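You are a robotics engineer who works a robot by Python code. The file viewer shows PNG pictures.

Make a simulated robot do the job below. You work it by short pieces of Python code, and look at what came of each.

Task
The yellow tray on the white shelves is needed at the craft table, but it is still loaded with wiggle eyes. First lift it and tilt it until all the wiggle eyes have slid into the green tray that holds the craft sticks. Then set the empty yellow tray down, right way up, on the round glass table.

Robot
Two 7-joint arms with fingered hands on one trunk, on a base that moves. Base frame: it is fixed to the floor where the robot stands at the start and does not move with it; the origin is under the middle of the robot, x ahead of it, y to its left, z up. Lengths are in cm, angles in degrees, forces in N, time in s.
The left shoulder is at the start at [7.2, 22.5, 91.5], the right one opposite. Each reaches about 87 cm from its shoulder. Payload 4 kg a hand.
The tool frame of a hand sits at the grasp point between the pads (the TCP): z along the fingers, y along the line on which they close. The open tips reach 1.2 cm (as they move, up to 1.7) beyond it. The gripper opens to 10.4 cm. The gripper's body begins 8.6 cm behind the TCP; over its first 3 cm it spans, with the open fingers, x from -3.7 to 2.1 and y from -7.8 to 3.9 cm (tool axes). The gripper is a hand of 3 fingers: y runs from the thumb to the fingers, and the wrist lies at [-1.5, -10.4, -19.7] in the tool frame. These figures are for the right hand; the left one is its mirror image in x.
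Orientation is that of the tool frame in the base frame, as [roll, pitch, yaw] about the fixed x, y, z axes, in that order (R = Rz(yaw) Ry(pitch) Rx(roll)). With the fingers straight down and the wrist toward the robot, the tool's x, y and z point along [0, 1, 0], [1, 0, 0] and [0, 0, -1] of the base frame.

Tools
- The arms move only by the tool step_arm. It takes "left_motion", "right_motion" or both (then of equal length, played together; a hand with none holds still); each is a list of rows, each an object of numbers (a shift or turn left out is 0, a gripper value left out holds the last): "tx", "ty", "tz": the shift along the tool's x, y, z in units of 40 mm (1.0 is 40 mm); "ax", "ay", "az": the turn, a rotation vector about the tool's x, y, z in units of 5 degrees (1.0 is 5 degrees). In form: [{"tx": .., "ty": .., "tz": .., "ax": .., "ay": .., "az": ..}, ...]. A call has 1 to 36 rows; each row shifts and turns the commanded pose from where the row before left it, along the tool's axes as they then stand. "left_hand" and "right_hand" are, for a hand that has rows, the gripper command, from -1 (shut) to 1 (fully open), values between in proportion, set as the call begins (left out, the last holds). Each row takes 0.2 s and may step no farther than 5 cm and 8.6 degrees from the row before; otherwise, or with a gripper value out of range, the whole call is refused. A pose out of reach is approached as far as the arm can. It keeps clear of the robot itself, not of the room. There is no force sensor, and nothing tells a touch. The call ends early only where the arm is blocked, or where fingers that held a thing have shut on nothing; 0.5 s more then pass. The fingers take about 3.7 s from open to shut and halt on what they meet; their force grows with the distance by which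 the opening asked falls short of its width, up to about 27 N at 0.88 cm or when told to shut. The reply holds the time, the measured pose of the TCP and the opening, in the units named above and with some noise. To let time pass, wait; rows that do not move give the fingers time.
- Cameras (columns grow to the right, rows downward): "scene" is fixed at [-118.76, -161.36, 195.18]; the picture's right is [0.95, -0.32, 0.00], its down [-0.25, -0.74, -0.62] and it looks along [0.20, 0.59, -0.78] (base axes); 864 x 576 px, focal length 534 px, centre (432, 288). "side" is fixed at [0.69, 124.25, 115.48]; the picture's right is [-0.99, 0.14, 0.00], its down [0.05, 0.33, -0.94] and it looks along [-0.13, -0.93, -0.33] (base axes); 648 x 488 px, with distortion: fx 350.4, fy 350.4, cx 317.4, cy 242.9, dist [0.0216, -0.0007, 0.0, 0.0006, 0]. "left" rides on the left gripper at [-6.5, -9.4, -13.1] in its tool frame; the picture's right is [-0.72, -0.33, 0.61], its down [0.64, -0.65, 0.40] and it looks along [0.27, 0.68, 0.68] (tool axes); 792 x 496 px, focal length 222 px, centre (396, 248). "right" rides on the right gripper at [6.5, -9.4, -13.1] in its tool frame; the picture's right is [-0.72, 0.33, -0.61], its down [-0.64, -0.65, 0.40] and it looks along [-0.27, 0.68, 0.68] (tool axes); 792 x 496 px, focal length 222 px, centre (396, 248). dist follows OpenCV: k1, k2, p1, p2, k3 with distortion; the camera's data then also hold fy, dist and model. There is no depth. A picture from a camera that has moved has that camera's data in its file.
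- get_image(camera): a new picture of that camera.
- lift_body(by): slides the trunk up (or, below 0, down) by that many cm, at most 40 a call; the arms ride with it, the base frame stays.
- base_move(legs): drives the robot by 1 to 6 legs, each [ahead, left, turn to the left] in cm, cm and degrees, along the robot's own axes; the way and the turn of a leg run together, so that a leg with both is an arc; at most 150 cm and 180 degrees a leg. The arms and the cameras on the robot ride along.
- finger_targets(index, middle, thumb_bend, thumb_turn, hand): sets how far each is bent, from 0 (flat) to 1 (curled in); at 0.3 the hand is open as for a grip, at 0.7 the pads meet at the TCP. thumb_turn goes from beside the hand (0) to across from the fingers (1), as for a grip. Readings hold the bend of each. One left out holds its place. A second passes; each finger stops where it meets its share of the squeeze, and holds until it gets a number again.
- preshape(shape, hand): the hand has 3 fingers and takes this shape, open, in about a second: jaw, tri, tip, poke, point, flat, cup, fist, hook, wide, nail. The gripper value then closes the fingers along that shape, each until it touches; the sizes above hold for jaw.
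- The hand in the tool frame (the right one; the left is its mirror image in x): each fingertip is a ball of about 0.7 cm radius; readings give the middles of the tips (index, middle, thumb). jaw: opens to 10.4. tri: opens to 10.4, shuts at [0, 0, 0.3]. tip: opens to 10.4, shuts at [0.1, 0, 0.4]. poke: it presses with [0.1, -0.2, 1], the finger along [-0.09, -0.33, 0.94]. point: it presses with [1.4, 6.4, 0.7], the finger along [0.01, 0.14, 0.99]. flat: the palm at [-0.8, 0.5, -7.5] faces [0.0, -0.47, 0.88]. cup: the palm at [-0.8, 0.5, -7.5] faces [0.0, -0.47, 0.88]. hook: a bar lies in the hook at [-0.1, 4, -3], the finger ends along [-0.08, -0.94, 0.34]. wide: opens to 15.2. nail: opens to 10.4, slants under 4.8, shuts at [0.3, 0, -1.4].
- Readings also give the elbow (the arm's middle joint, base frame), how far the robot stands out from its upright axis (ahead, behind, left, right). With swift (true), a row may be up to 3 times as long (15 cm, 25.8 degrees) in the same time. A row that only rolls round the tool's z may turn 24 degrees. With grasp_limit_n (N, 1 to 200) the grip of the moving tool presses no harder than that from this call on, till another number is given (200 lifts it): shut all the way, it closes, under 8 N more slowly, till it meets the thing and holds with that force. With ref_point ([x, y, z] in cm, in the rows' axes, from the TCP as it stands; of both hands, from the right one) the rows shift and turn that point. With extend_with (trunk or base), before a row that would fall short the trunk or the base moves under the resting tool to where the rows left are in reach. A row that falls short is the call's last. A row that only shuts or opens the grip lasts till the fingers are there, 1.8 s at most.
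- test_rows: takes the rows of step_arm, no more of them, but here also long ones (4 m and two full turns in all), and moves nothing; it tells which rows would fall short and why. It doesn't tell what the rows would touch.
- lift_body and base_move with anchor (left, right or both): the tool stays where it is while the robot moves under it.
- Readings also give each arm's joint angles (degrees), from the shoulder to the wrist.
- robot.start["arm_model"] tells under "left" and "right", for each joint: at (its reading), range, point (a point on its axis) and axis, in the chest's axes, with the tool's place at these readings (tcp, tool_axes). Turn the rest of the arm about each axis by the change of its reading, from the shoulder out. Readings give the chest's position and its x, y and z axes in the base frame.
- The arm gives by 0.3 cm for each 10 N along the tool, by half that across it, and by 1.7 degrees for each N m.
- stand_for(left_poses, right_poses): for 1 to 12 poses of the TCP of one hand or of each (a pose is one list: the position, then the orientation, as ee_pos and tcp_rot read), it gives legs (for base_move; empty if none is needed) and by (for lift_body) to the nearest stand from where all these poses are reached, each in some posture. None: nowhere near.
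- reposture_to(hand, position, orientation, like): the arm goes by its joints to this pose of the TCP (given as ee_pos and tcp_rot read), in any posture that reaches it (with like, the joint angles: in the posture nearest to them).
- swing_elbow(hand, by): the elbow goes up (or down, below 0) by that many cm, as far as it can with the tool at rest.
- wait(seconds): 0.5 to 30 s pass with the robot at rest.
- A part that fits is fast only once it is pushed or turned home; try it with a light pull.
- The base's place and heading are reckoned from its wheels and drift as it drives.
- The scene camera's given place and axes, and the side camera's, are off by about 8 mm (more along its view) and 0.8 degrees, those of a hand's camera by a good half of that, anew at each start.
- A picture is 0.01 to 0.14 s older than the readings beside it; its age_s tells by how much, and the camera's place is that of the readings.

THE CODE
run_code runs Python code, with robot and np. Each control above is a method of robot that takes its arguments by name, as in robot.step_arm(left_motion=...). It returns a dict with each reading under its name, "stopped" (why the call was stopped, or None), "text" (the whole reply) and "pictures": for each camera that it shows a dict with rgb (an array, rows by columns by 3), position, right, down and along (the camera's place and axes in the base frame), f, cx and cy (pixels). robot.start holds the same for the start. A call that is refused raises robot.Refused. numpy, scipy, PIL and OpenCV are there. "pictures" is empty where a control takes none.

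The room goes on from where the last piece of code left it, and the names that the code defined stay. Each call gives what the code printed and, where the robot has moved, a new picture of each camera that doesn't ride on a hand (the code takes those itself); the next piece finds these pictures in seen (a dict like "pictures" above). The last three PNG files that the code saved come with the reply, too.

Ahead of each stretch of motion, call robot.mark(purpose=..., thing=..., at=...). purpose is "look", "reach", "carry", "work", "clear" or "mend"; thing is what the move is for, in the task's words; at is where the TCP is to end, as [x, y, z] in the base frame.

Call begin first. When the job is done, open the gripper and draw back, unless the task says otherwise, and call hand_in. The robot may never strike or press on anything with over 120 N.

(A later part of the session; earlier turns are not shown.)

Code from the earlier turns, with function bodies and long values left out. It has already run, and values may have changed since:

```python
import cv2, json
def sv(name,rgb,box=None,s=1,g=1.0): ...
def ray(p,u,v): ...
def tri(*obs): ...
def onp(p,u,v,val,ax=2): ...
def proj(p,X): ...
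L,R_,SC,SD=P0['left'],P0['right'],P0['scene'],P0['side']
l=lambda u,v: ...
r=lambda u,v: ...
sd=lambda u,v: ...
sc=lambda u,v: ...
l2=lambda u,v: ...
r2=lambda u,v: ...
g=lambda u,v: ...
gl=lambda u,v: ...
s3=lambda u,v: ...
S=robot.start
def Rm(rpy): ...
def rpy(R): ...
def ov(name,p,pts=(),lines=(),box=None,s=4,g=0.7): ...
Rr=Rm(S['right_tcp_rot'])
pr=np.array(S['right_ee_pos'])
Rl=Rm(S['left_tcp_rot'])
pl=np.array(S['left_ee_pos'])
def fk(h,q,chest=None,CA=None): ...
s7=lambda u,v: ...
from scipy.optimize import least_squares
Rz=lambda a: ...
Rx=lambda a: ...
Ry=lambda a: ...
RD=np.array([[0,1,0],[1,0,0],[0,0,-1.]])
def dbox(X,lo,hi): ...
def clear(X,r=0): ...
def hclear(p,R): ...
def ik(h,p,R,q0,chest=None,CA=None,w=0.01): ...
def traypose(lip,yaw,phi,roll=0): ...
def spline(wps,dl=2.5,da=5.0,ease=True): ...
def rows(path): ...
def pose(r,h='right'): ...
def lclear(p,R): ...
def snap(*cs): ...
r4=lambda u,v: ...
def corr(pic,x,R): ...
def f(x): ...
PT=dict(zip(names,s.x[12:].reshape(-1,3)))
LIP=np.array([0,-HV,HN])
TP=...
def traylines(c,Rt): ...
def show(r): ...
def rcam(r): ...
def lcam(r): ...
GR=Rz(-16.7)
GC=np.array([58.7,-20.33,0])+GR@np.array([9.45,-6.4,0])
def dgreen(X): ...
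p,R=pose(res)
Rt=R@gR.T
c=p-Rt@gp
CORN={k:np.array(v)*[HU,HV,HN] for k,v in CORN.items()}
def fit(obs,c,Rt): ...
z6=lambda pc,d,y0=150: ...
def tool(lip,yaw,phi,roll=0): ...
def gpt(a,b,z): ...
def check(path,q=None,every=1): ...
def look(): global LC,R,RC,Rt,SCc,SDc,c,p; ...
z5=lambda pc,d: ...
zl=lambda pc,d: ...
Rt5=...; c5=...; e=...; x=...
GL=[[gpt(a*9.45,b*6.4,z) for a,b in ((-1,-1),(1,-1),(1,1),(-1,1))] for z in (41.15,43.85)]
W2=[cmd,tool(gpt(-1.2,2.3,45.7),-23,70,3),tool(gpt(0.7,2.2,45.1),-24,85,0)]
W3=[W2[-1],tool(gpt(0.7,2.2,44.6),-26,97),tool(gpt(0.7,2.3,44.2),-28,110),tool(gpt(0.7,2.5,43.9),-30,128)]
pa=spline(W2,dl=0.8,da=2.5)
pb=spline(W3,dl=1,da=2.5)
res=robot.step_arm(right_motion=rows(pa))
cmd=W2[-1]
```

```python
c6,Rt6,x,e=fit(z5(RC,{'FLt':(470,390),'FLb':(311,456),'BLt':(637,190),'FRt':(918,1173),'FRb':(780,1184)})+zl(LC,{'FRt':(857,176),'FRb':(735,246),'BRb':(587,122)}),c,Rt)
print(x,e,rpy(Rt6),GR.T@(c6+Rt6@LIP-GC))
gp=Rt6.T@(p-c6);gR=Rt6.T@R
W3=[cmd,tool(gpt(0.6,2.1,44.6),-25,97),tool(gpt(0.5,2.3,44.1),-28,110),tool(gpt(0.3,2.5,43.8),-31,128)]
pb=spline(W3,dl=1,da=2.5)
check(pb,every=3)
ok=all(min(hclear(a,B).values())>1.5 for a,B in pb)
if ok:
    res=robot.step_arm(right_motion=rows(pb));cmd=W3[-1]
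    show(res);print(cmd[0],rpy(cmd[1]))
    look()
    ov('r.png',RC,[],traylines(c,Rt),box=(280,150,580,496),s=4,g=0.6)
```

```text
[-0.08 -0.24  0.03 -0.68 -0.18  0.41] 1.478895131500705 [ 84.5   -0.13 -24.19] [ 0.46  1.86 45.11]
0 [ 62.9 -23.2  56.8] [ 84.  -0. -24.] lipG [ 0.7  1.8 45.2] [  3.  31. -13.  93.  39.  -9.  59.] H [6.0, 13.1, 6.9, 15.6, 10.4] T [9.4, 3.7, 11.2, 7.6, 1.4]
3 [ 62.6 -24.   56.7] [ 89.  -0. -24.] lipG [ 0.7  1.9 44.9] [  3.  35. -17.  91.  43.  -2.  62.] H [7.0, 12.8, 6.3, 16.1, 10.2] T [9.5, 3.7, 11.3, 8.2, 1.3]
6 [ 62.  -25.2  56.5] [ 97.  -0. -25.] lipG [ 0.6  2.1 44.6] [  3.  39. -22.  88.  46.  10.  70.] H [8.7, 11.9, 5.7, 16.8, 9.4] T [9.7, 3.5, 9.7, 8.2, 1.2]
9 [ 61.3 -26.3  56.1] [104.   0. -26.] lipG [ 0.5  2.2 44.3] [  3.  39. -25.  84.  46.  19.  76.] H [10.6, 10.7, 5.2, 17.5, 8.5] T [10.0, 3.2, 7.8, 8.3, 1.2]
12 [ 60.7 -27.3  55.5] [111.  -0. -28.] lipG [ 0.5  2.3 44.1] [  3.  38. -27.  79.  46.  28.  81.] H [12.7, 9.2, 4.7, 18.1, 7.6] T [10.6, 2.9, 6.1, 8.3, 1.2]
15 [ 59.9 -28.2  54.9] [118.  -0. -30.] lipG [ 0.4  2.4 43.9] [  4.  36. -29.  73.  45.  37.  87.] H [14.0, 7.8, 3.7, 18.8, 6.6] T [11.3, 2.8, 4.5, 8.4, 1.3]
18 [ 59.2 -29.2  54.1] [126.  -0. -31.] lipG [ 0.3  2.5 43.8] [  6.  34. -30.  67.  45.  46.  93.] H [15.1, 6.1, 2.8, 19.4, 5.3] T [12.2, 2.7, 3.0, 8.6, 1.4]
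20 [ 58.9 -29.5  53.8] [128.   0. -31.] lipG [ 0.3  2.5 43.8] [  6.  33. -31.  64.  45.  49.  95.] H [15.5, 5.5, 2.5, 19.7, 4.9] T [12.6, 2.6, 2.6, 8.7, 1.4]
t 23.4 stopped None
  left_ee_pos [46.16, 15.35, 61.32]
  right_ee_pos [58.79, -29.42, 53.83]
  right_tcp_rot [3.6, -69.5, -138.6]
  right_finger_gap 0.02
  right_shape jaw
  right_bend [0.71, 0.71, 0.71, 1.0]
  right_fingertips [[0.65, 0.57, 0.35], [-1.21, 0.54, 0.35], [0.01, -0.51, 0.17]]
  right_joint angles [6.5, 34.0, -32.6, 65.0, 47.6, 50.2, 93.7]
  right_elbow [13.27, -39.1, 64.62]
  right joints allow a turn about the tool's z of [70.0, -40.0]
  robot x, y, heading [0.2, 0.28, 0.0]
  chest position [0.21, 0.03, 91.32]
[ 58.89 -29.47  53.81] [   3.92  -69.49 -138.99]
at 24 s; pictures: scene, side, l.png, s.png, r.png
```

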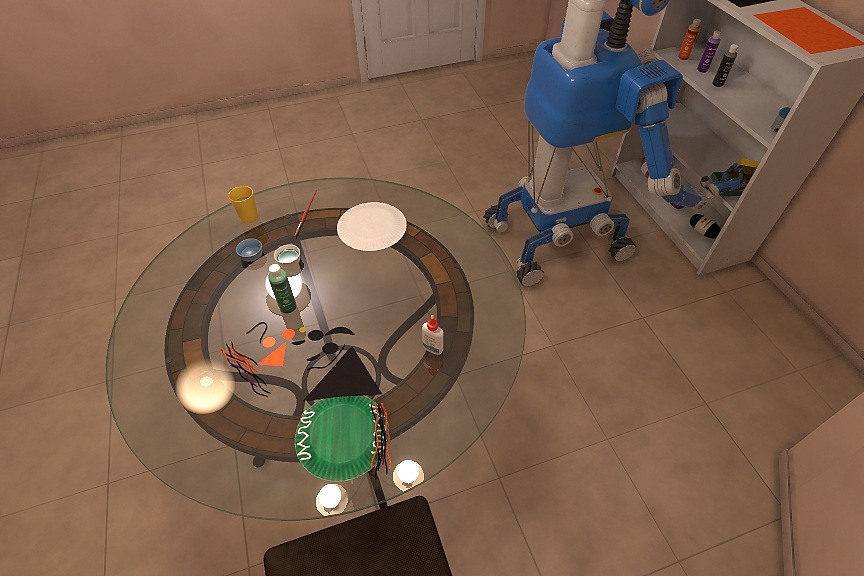

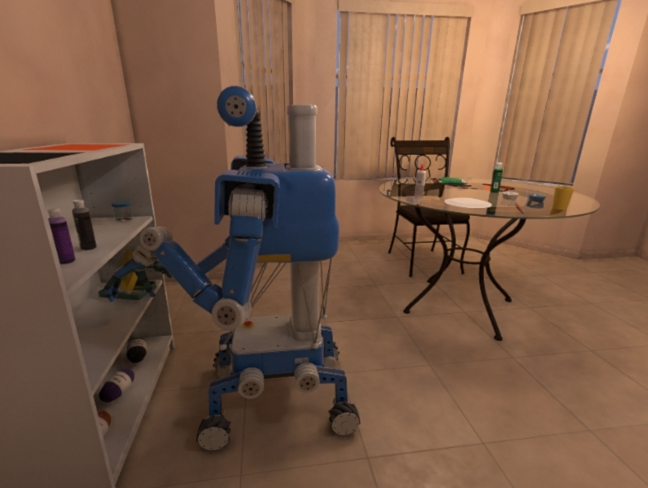

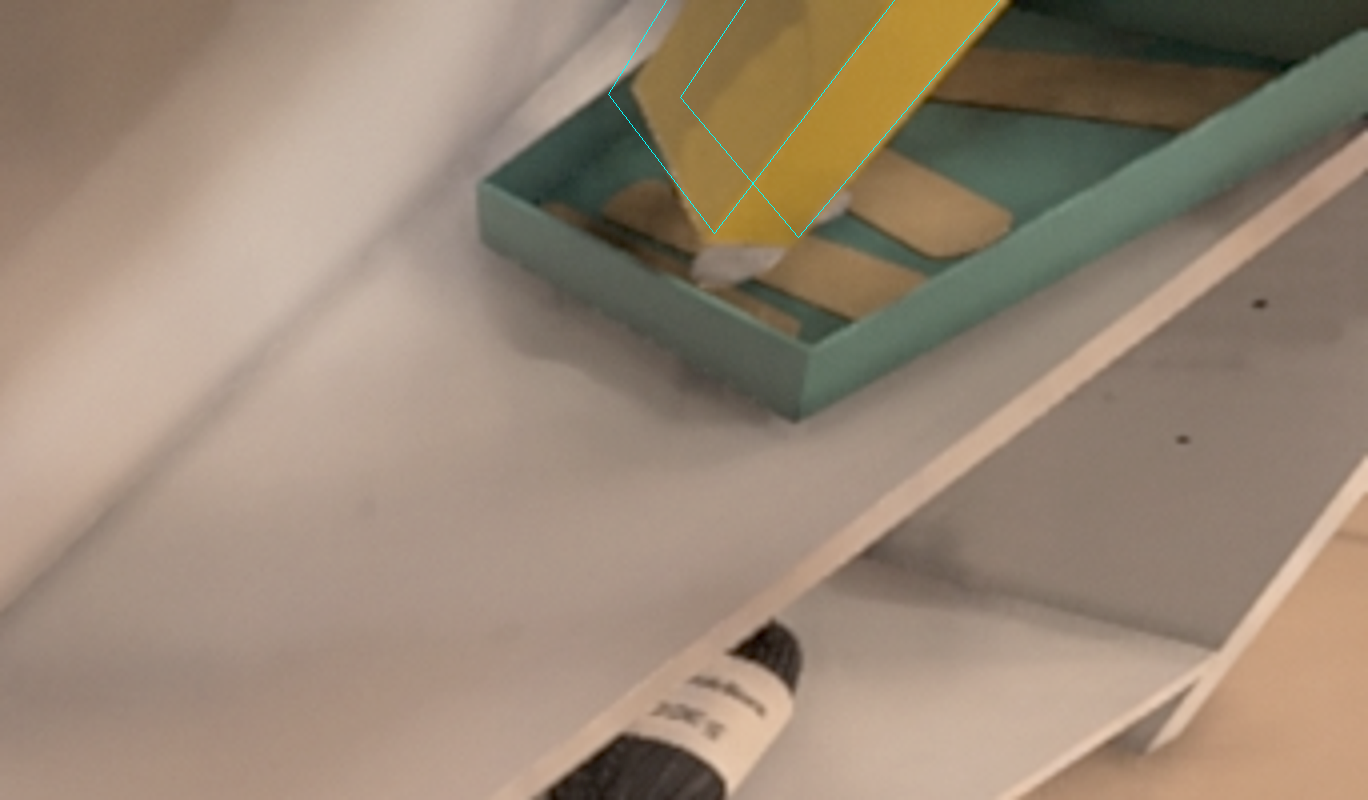

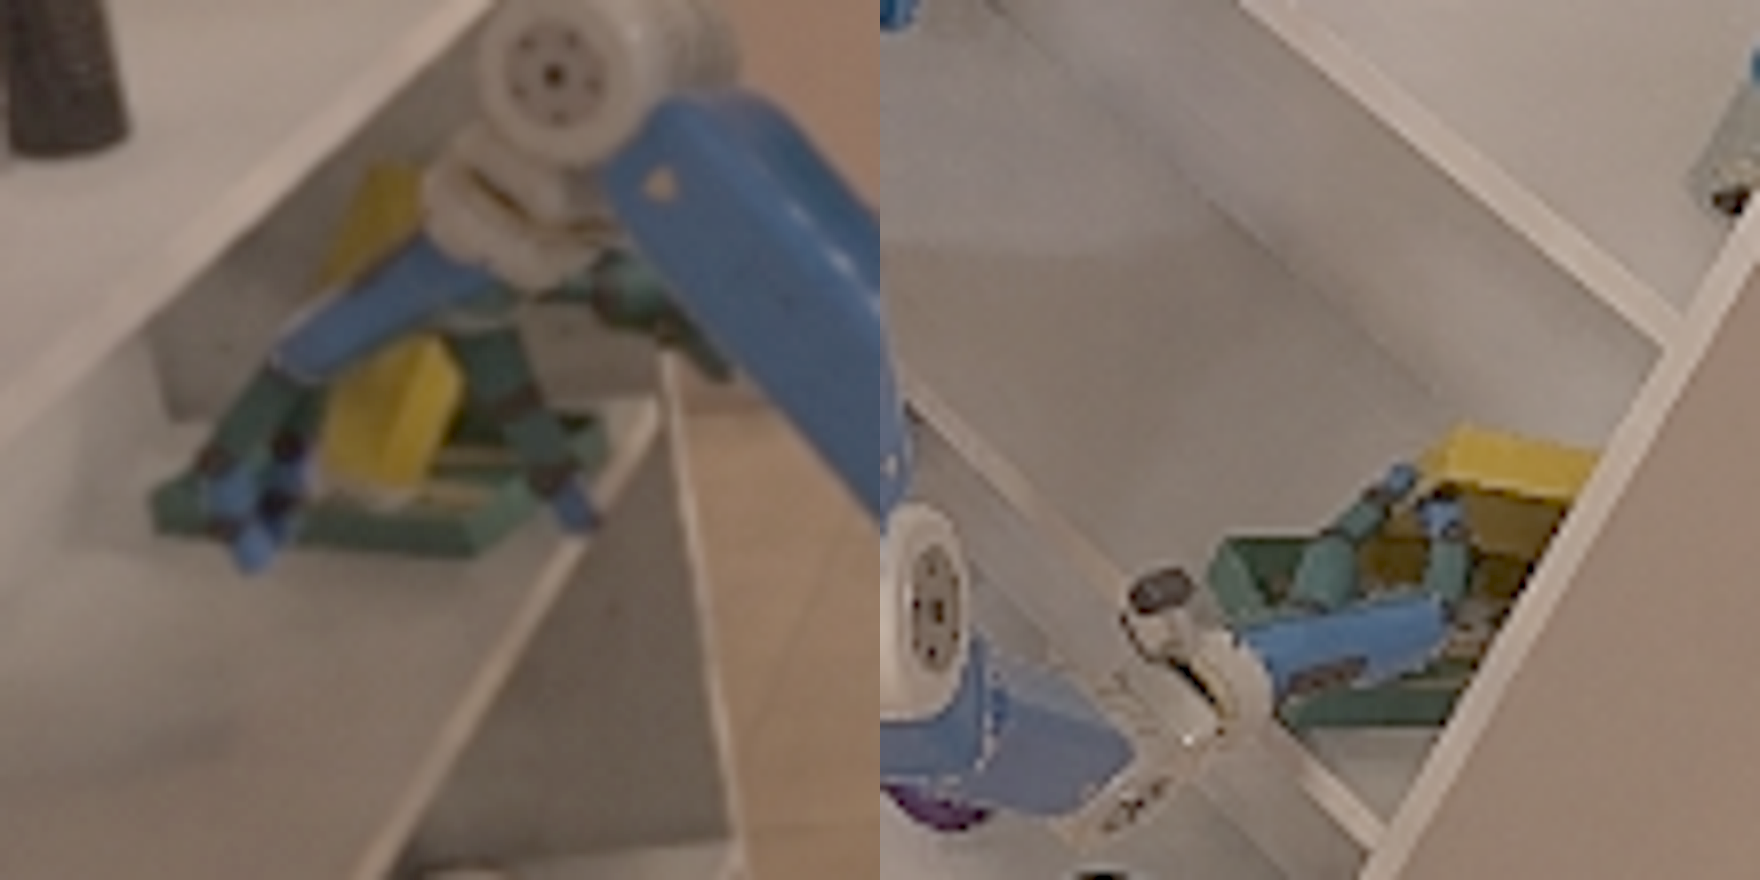

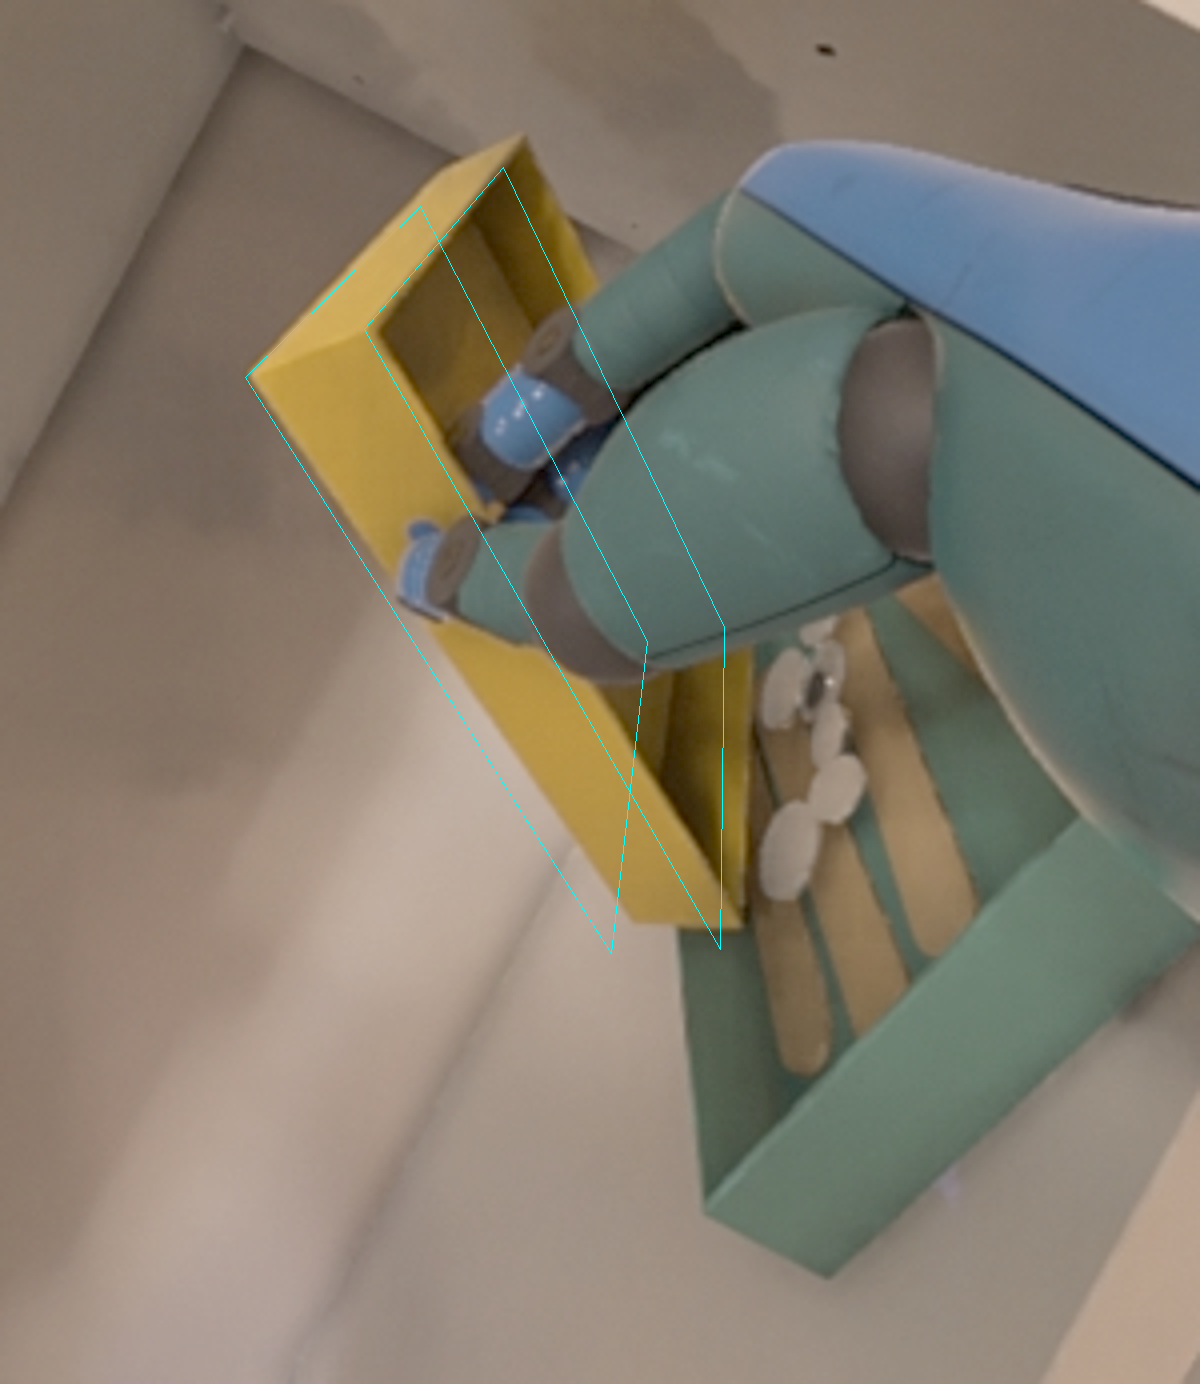

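```python
sv('r.png',RC['rgb'],(430,285,520,390),12,0.7)
t3=lambda u,v:(SC,90+u/3,150+v/3); t5=lambda u,v:(SD,360+u/5,120+v/5)
T={'glue tip':(t3(1027,497),t5(313,218)),'paint top':(t3(553,352),t5(699,213)),'cup rim':(t3(452,130),t5(1023,338)),'brush end':(t3(680,121),t5(818,466)),'plate':(t3(846,227),t5(541,411)),'blue':(t3(477,293),t5(888,374)),'white':(t3(591,310),t5(753,364))}
for k,v in T.items(): print(k,*tri(*v))
# robot landmarks in the fixed cameras at the start
ov('l.png',SC,list(fk('right',S['right_joint angles'])[2])+[PT[k] for k in PT]+[pr+Rr@np.array(t) for t in S['right_fingertips']],box=(620,60,800,290),s=6)
ov('s.png',SD,[PT[k] for k in PT],box=(60,270,180,360),s=10)
```

```text
glue tip [-94.79 -88.67  88.88] [1. 1.]
paint top [-128.62  -62.39   91.41] [0.89 0.89]
cup rim [-134.52  -21.56   84.39] [0.91 0.91]
brush end [-111.54  -15.9    74.56] [1.25 1.25]
plate [-98.39 -39.2   75.03] [1.31 1.31]
blue [-135.99  -38.66   77.53] [1.04 1.04]
white [-125.52  -45.03   77.74] [1.01 1.01]
at 24 s; pictures: r.png, l.png, s.png
```

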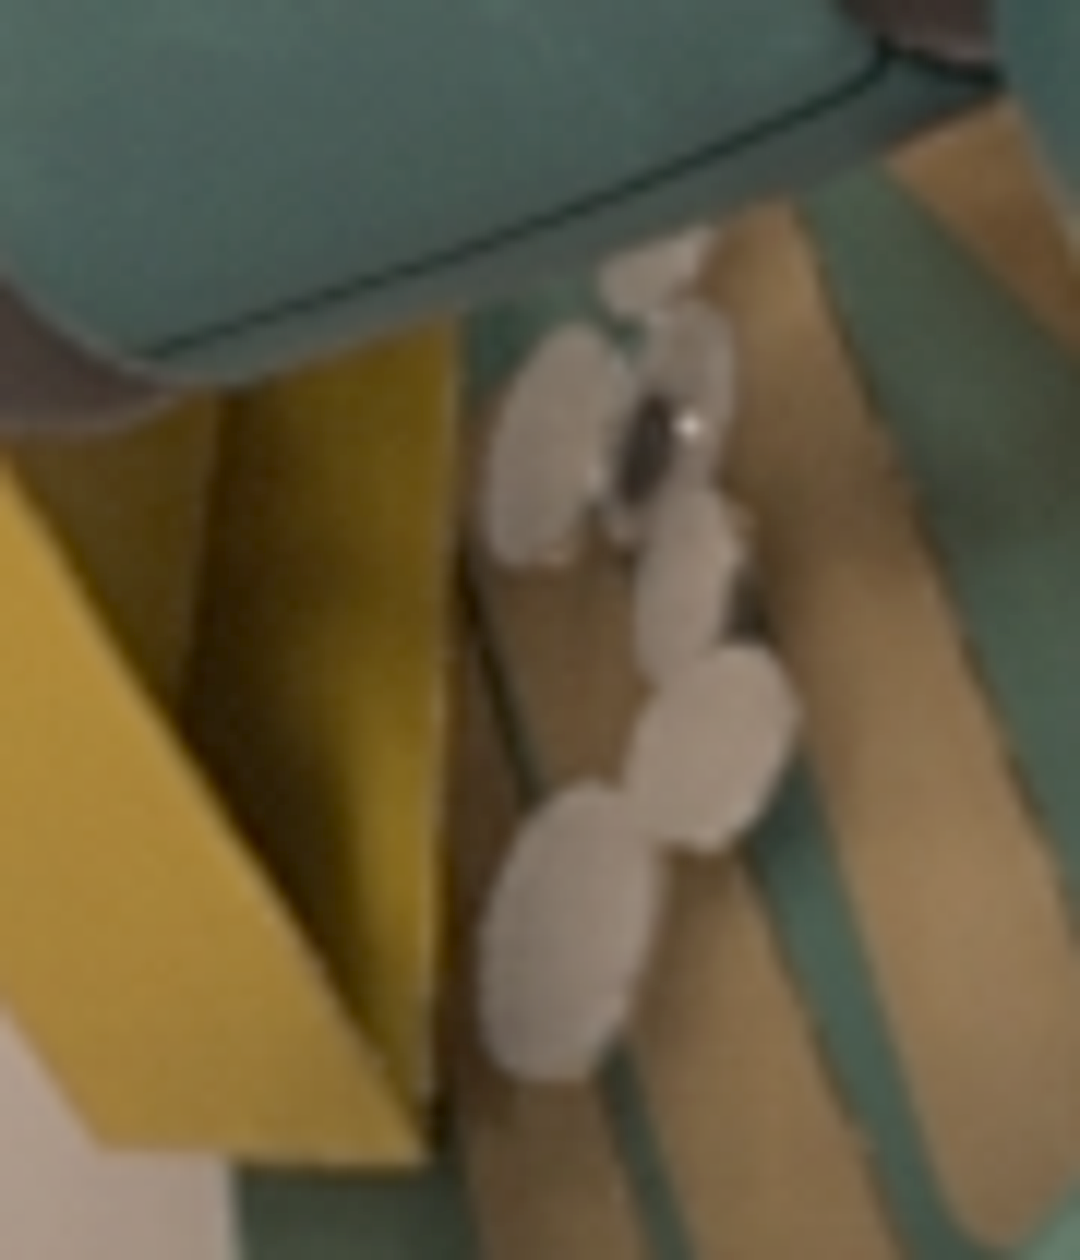

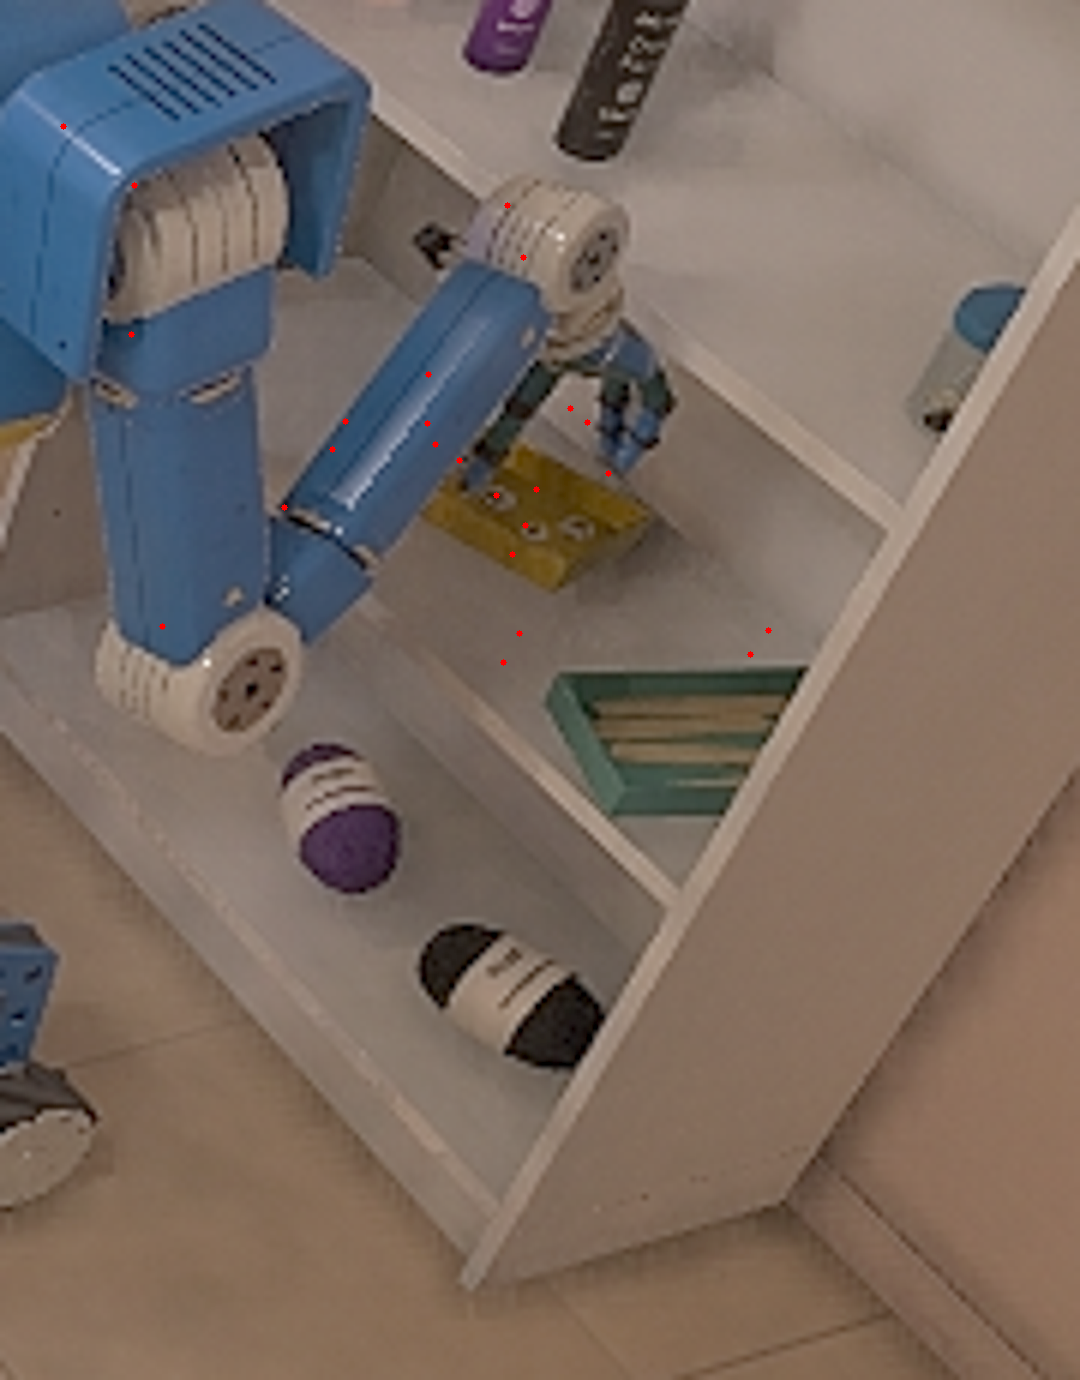

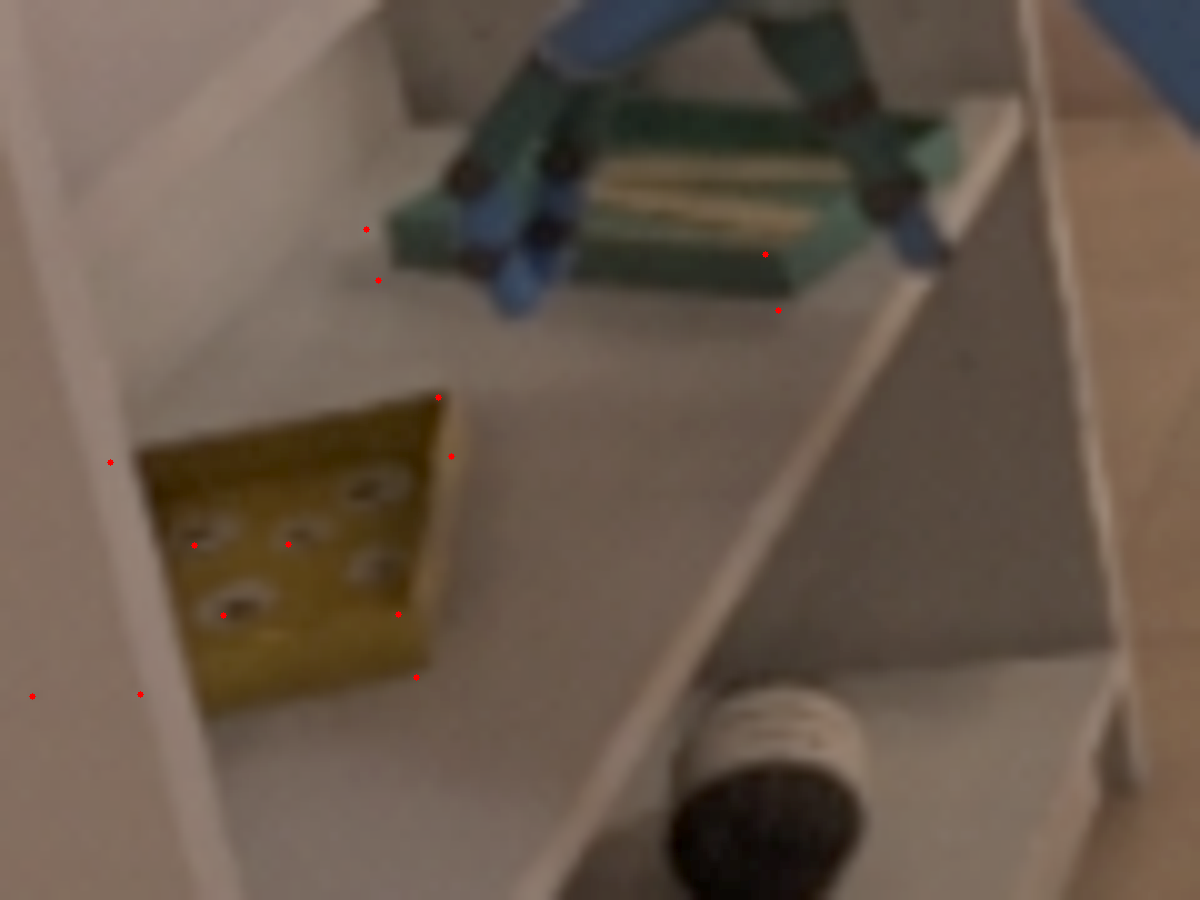

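```python
s6=lambda u,v:(620+u/6,60+v/6); d10=lambda u,v:(60+u/10,270+v/10)
kn_sc=[(s6(563,673),PT['gFLt']),(s6(546,703),PT['gFLb']),(s6(555,592),PT['FRb']),(s6(652,512),PT['BRt']),(s6(500,497),PT['e2']),(s6(578,528),PT['e3']),(s6(536,531),PT['e4']),(s6(612,447),pr+Rr@np.array(S['right_fingertips'][0])),(s6(624,463),pr+Rr@np.array(S['right_fingertips'][1])),(s6(548,240),fk('right',S['right_joint angles'])[2][5])]
kn_sd=[(d10(447,390),PT['FRt']),(d10(430,665),PT['FLb']),(d10(238,605),PT['e2']),(d10(207,533),PT['e3']),(d10(301,533),PT['e4']),(d10(792,295),PT['gFLb']),(d10(383,215),PT['gBLt']),(d10(392,265),PT['gBLb']),(d10(516,292),pl+Rl@np.array(S['left_fingertips'][1])),(d10(922,245),pl+Rl@np.array(S['left_fingertips'][2]))]
T2=dict(T);T2.update({'up':(sc(682,580),sd(610,347)),'midc':(sc(530,836),sd(646,600)),'top':(sc(880,262),sd(576,54)),'foot':(sc(394,1100),sd(695,876))})
nm=list(T2);I3=np.eye(3)
def f(x):
    A=corr(SC,x[:6],I3);B=corr(SD,x[6:12],I3);X=x[12:].reshape(-1,3);e=[]
    for uv,Y in kn_sc: e+=list((proj(A,Y)[0]-uv)/0.8)
    for uv,Y in kn_sd: e+=list((proj(B,Y)[0]-uv)/0.8)
    for k,Y in zip(nm,X):
        e+=list((proj(A,Y)[0]-T2[k][0][1:])/0.7)+list((proj(B,Y)[0]-T2[k][1][1:])/0.7)
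    e+=list(x[:12]/np.array([.7,.7,.7,.6,.6,.6]*2))+[X[-1][2]/0.3,(X[-3][2]-41.15)/0.3]
    return np.array(e)
s=least_squares(f,np.r_[np.zeros(12),np.array([tri(*T2[k])[0] for k in nm]).ravel()]);print(s.x[:12],np.sqrt((s.fun**2).mean()))
XSC,XSD=s.x[:6],s.x[6:12];A=corr(SC,XSC,I3);B=corr(SD,XSD,I3)
TB=dict(zip(nm,s.x[12:].reshape(-1,3)))
for k in nm: print(k,TB[k])
edge=[(760,83),(1000,118),(1200,240),(1307,510),(1240,760),(1100,925),(590,1111),(300,1050),(100,860),(49,660),(130,410),(350,197),(560,110)]
for z in (75,76):
    E=np.array([onp(A,90+u/3,150+v/3,z) for u,v in edge])[:,:2]
    s=least_squares(lambda x:np.linalg.norm(E-x[:2],axis=1)-x[2],[-120,-60,50]);print(z,s.x,np.abs(s.fun).max())
    if z==75: TC=s.x
# top-down map
xs=np.arange(-190,-50,0.125);ys=np.arange(5,-135,-0.125);XX,YY=np.meshgrid(xs,ys)
uv=proj(A,np.c_[XX.ravel(),YY.ravel(),np.full(XX.size,75.)]).reshape(XX.shape+(2,)).astype(np.float32)-0.5
m=cv2.remap(np.ascontiguousarray(SC['rgb']),uv[...,0],uv[...,1],cv2.INTER_CUBIC)
for x in range(-190,-50,10): cv2.line(m,(int((x+190)*8),0),(int((x+190)*8),1119),(0,255,255),1);cv2.putText(m,str(x),(int((x+190)*8)+2,14),0,0.45,(255,255,255))
for y in range(0,-135,-10): cv2.line(m,(0,int((5-y)*8)),(1119,int((5-y)*8)),(0,255,255),1);cv2.putText(m,str(y),(2,int((5-y)*8)-3),0,0.45,(255,255,255))
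sv('l.png',m)
th=np.linspace(0,2*np.pi,80)
ov('s.png',B,[],[np.c_[TC[0]+TC[2]*np.cos(th),TC[1]+TC[2]*np.sin(th),np.full(80,75.)]],box=(360,120,620,360),s=5)
print('feet',[onp(B,360+u/5,120+v/5,0) for u,v in ((233,960),(690,1095),(742,903),(350,808))])
```

```text
[ 0.18  0.27 -0.27  0.56 -0.    0.64  0.06  0.48 -0.47 -0.26  0.31  0.28] 0.3987516258890393
glue tip [-94.65 -87.97  89.98]
paint top [-128.77  -62.72   92.85]
cup rim [-135.14  -22.06   85.86]
brush end [-112.11  -15.82   75.87]
plate [-98.63 -38.69  76.21]
blue [-136.32  -38.97   78.96]
white [-125.82  -45.14   79.14]
up [ 54.72 -40.95  72.98]
midc [ 54.7  -40.68  40.94]
top [ 53.93 -42.57 105.25]
foot [ 54.7  -42.58  -0.09]
75 [-119.48  -65.05   57.08] 0.8066548324966121
76 [-119.47  -65.85   56.6 ] 0.7999277553196933
feet [array([-82.76, -63.  ,   0.  ]), array([-122.43,  -28.76,    0.  ]), array([-156.87,  -69.14,    0.  ]), array([-117.17, -103.9 ,    0.  ])]
at 24 s; pictures: l.png, s.png
```

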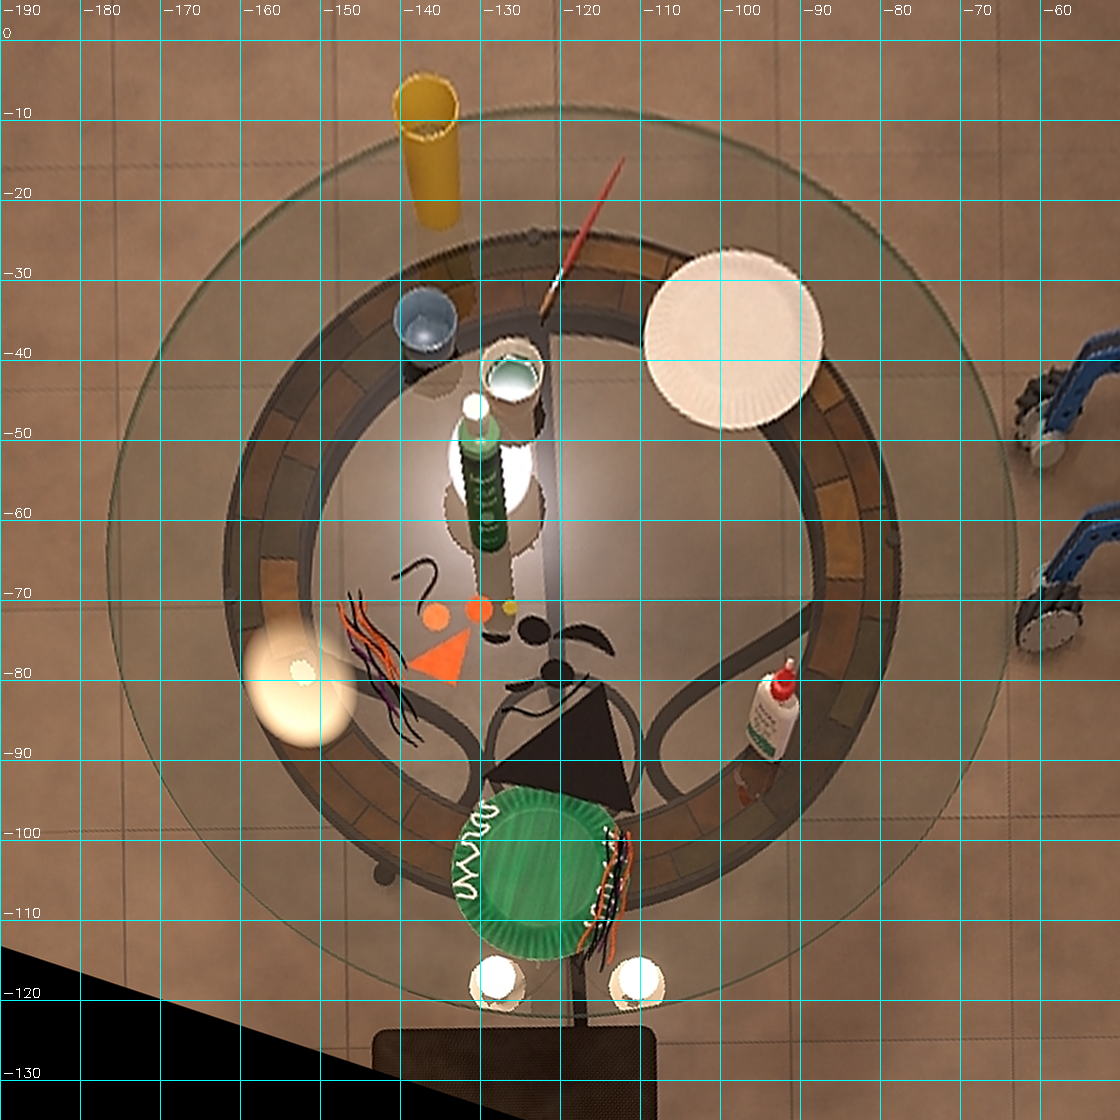

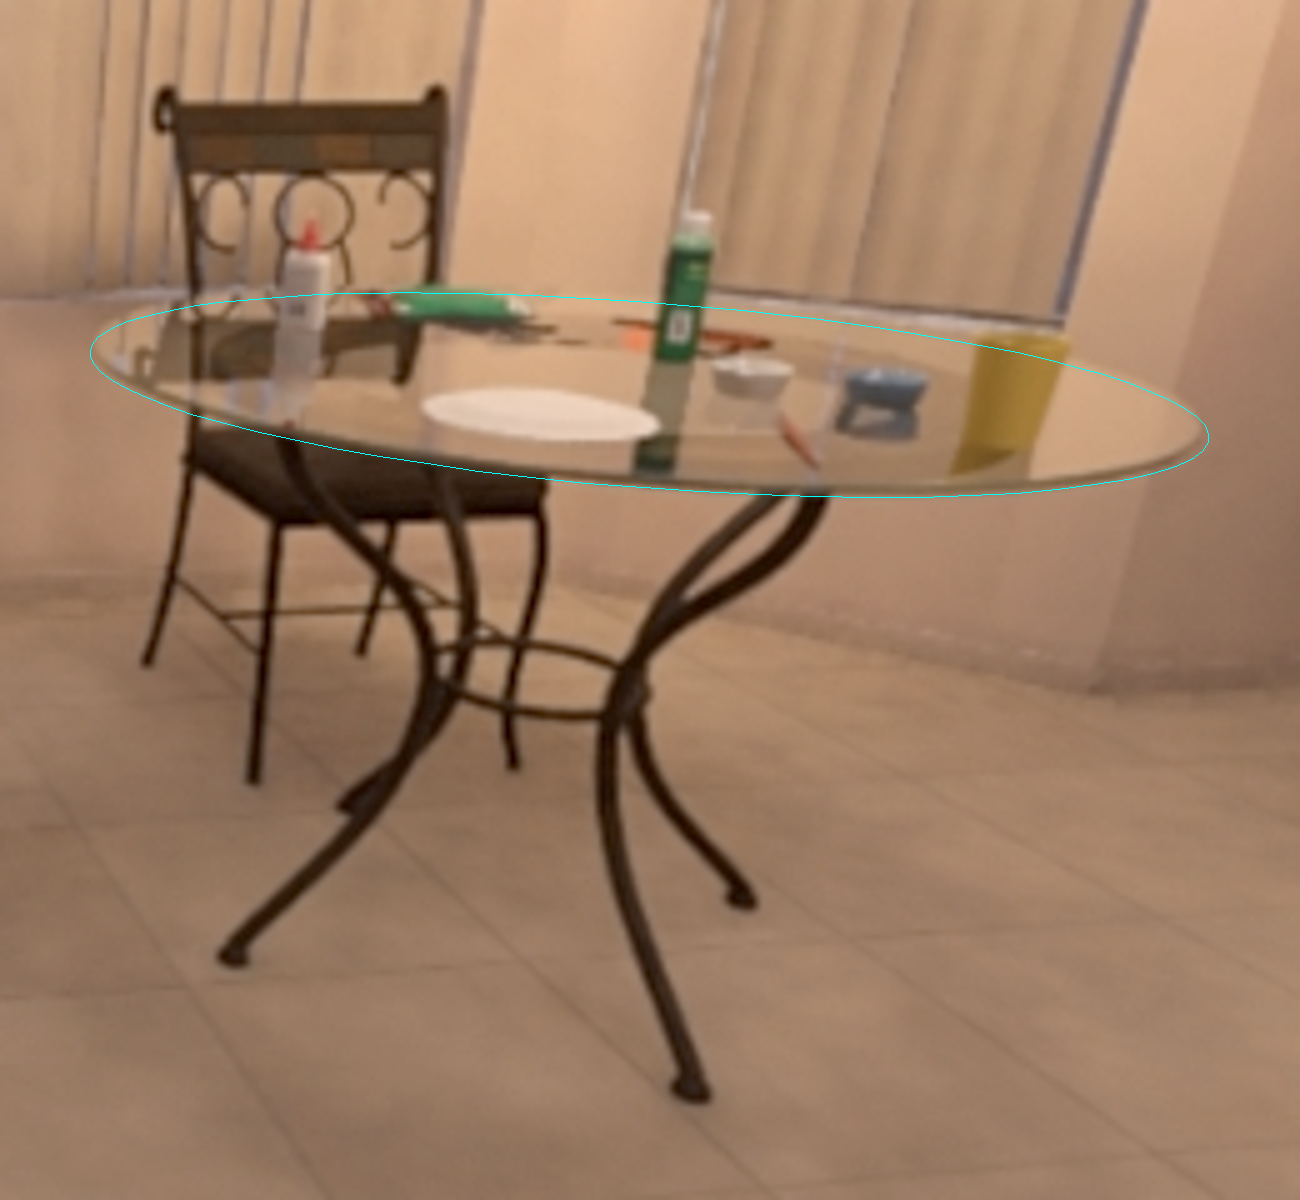

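```python
Rcar=Rz(-6)@Rz(5)@Ry(-10.5)@Rx(-19)@RD;pcar=np.array([50,-19,55.])
W4=[cmd,tool(gpt(-1.5,2.6,46.3),-27,106),tool(gpt(-5,2.0,48.3),-21,78),tool(gpt(-9,0.5,51),-13,42),(pcar,Rcar)]
pc=spline(W4,dl=2,da=6)
print(len(pc));check(pc,every=2)
print(robot.test_rows(right_motion=rows(pc))['text'])
```

```text
25
0 [ 58.9 -29.5  53.8] [128.   0. -31.] lipG [ 0.3  2.5 43.8] [  7.  34. -33.  64.  48.  50.  94.] H [15.5, 5.5, 2.5, 19.7, 4.9] T [12.6, 2.6, 2.6, 8.7, 1.4]
2 [ 59.1 -28.5  55.2] [122.  -0. -30.] lipG [-0.1  2.6 44.6] [  4.  37. -31.  73.  48.  42.  88.] H [13.8, 7.8, 3.4, 19.5, 6.4] T [11.0, 3.4, 4.0, 8.9, 1.9]
4 [ 59.3 -26.5  57.4] [111.  -0. -28.] lipG [-1.1  2.6 46. ] [  0.  39. -24.  86.  49.  24.  76.] H [11.1, 11.6, 5.4, 19.5, 9.9] T [8.6, 4.8, 7.0, 9.7, 2.9]
6 [ 59.2 -24.3  58.6] [ 99.   0. -26.] lipG [-2.3  2.5 46.7] [ -3.  36. -16.  96.  45.   6.  68.] H [8.5, 14.1, 6.9, 19.7, 12.0] T [7.5, 5.6, 10.2, 10.9, 3.3]
8 [ 58.5 -22.1  59.4] [ 87.   0. -23.] lipG [-3.8  2.3 47.6] [ -5.  32. -11. 104.  36. -11.  65.] H [6.0, 15.6, 8.9, 20.1, 13.3] T [6.9, 6.3, 13.0, 12.1, 3.7]
10 [ 57.6 -20.1  59.6] [ 76.  -0. -20.] lipG [-5.2  1.9 48.4] [ -4.  31. -11. 111.  27. -25.  63.] H [4.0, 16.1, 10.9, 20.6, 13.6] T [6.6, 6.6, 13.3, 12.5, 3.9]
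12 [ 56.6 -18.   59.3] [ 64.  -0. -18.] lipG [-6.7  1.7 49.2] [ -2.  31. -13. 116.  20. -37.  62.] H [3.1, 15.8, 13.5, 21.2, 13.7] T [7.0, 6.8, 13.8, 13.3, 4.1]
14 [ 55.3 -16.3  58.7] [ 53.  -0. -15.] lipG [-8.   1.5 50. ] [  1.  32. -17. 119.  14. -48.  60.] H [2.8, 15.3, 16.2, 22.1, 13.7] T [7.9, 7.2, 14.2, 14.4, 4.5]
16 [ 54.1 -15.6  58. ] [ 41.   0. -13.] lipG [-9.1  0.4 51.1] [  4.  32. -21. 122.   8. -59.  57.] H [3.1, 15.0, 18.3, 23.0, 13.7] T [9.1, 7.9, 13.6, 15.5, 5.2]
18 [ 52.9 -15.8  57.3] [ 29.   0. -12.] lipG [-9.9 -1.3 52.5] [  7.  33. -26. 124.   2. -69.  53.] H [3.9, 14.7, 19.7, 24.0, 13.5] T [10.5, 9.0, 12.3, 16.7, 6.3]
20 [ 51.8 -16.5  56.5] [ 17.  -0. -12.] lipG [-10.6  -3.   54. ] [ 10.  33. -31. 124.  -4. -79.  50.] H [5.2, 14.4, 20.6, 25.0, 13.3] T [12.2, 10.3, 10.9, 17.8, 7.6]
22 [ 50.6 -18.   55.5] [  6.  -0. -11.] lipG [-11.3  -4.9  55.5] [ 12.  33. -37. 123. -10. -86.  46.] H [6.1, 13.5, 20.4, 26.0, 12.9] T [14.0, 11.7, 9.3, 19.0, 9.0]
24 [ 50. -19.  55.] [ -0.  -0. -11.] lipG [-11.5  -6.   56.2] [ 13.  34. -39. 123. -13. -90.  43.] H [6.6, 13.0, 19.7, 26.5, 12.5] T [14.9, 12.3, 8.3, 19.7, 9.6]
every row is in reach
right fingertips at the last pose, as now bent (base frame): [[50.6, -18.5, 54.6], [50.3, -20.2, 55.2], [49.4, -19.1, 54.7]]
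at 24 s; pictures: scene, side
```

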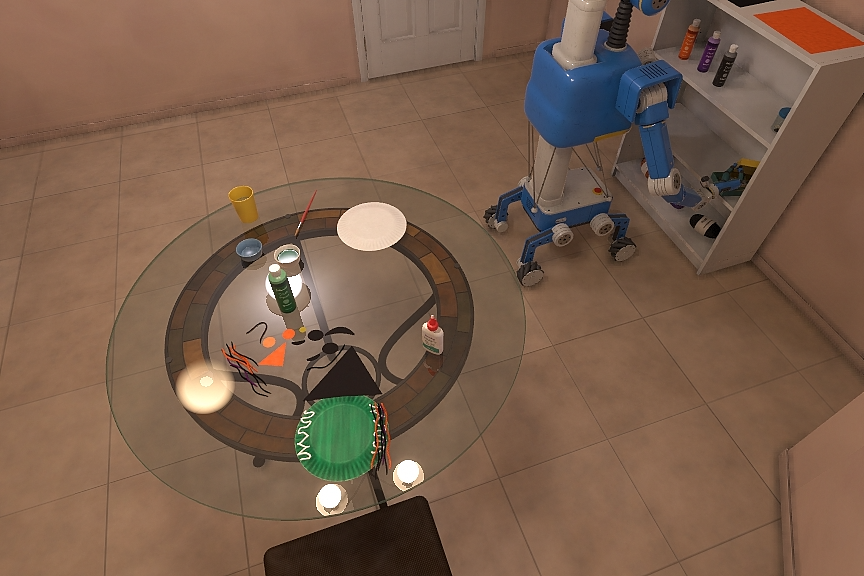

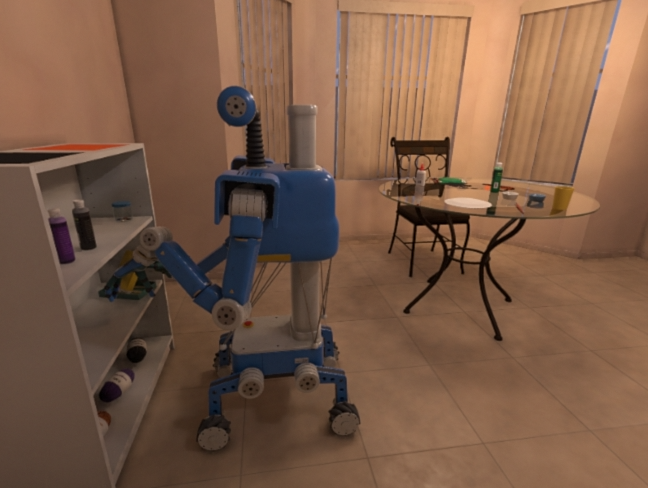

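```python
pcar=np.array([50,-14,55.]);Rcar=Rz(-1)@Ry(-10.5)@Rx(-19)@RD
W4[-1]=(pcar,Rcar)
pc=spline(W4,dl=2,da=6)
print(min(min(hclear(a,B_).values()) for a,B_ in pc),min(lclear(a,B_) for a,B_ in pc))
robot.mark(purpose='carry',thing='yellow tray',at=pcar.tolist())
res=robot.step_arm(right_motion=rows(pc));cmd=W4[-1]
show(res)
look()
ov('r.png',RC,[],traylines(c,Rt),box=(280,150,580,496),s=4,g=0.6)
```

```text
2.5 9.6
t 29.2 stopped None
  left_ee_pos [46.16, 15.41, 61.3]
  right_ee_pos [49.72, -13.86, 54.99]
  right_tcp_rot [168.7, 18.7, 85.2]
  right_finger_gap 0.02
  right_shape jaw
  right_bend [0.71, 0.7, 0.71, 1.0]
  right_fingertips [[0.59, 0.36, 0.34], [-1.1, 0.62, 0.43], [-0.11, -0.6, 0.25]]
  right_joint angles [11.9, 21.5, -39.3, 119.9, -22.0, -91.9, 37.8]
  right_elbow [16.31, -31.95, 62.27]
  right joints allow a turn about the tool's z of [70.0, -260.0]
  robot x, y, heading [0.2, 0.28, 0.0]
  chest position [0.22, 0.11, 91.32]
at 29 s; pictures: scene, side, l.png, s.png, r.png
```

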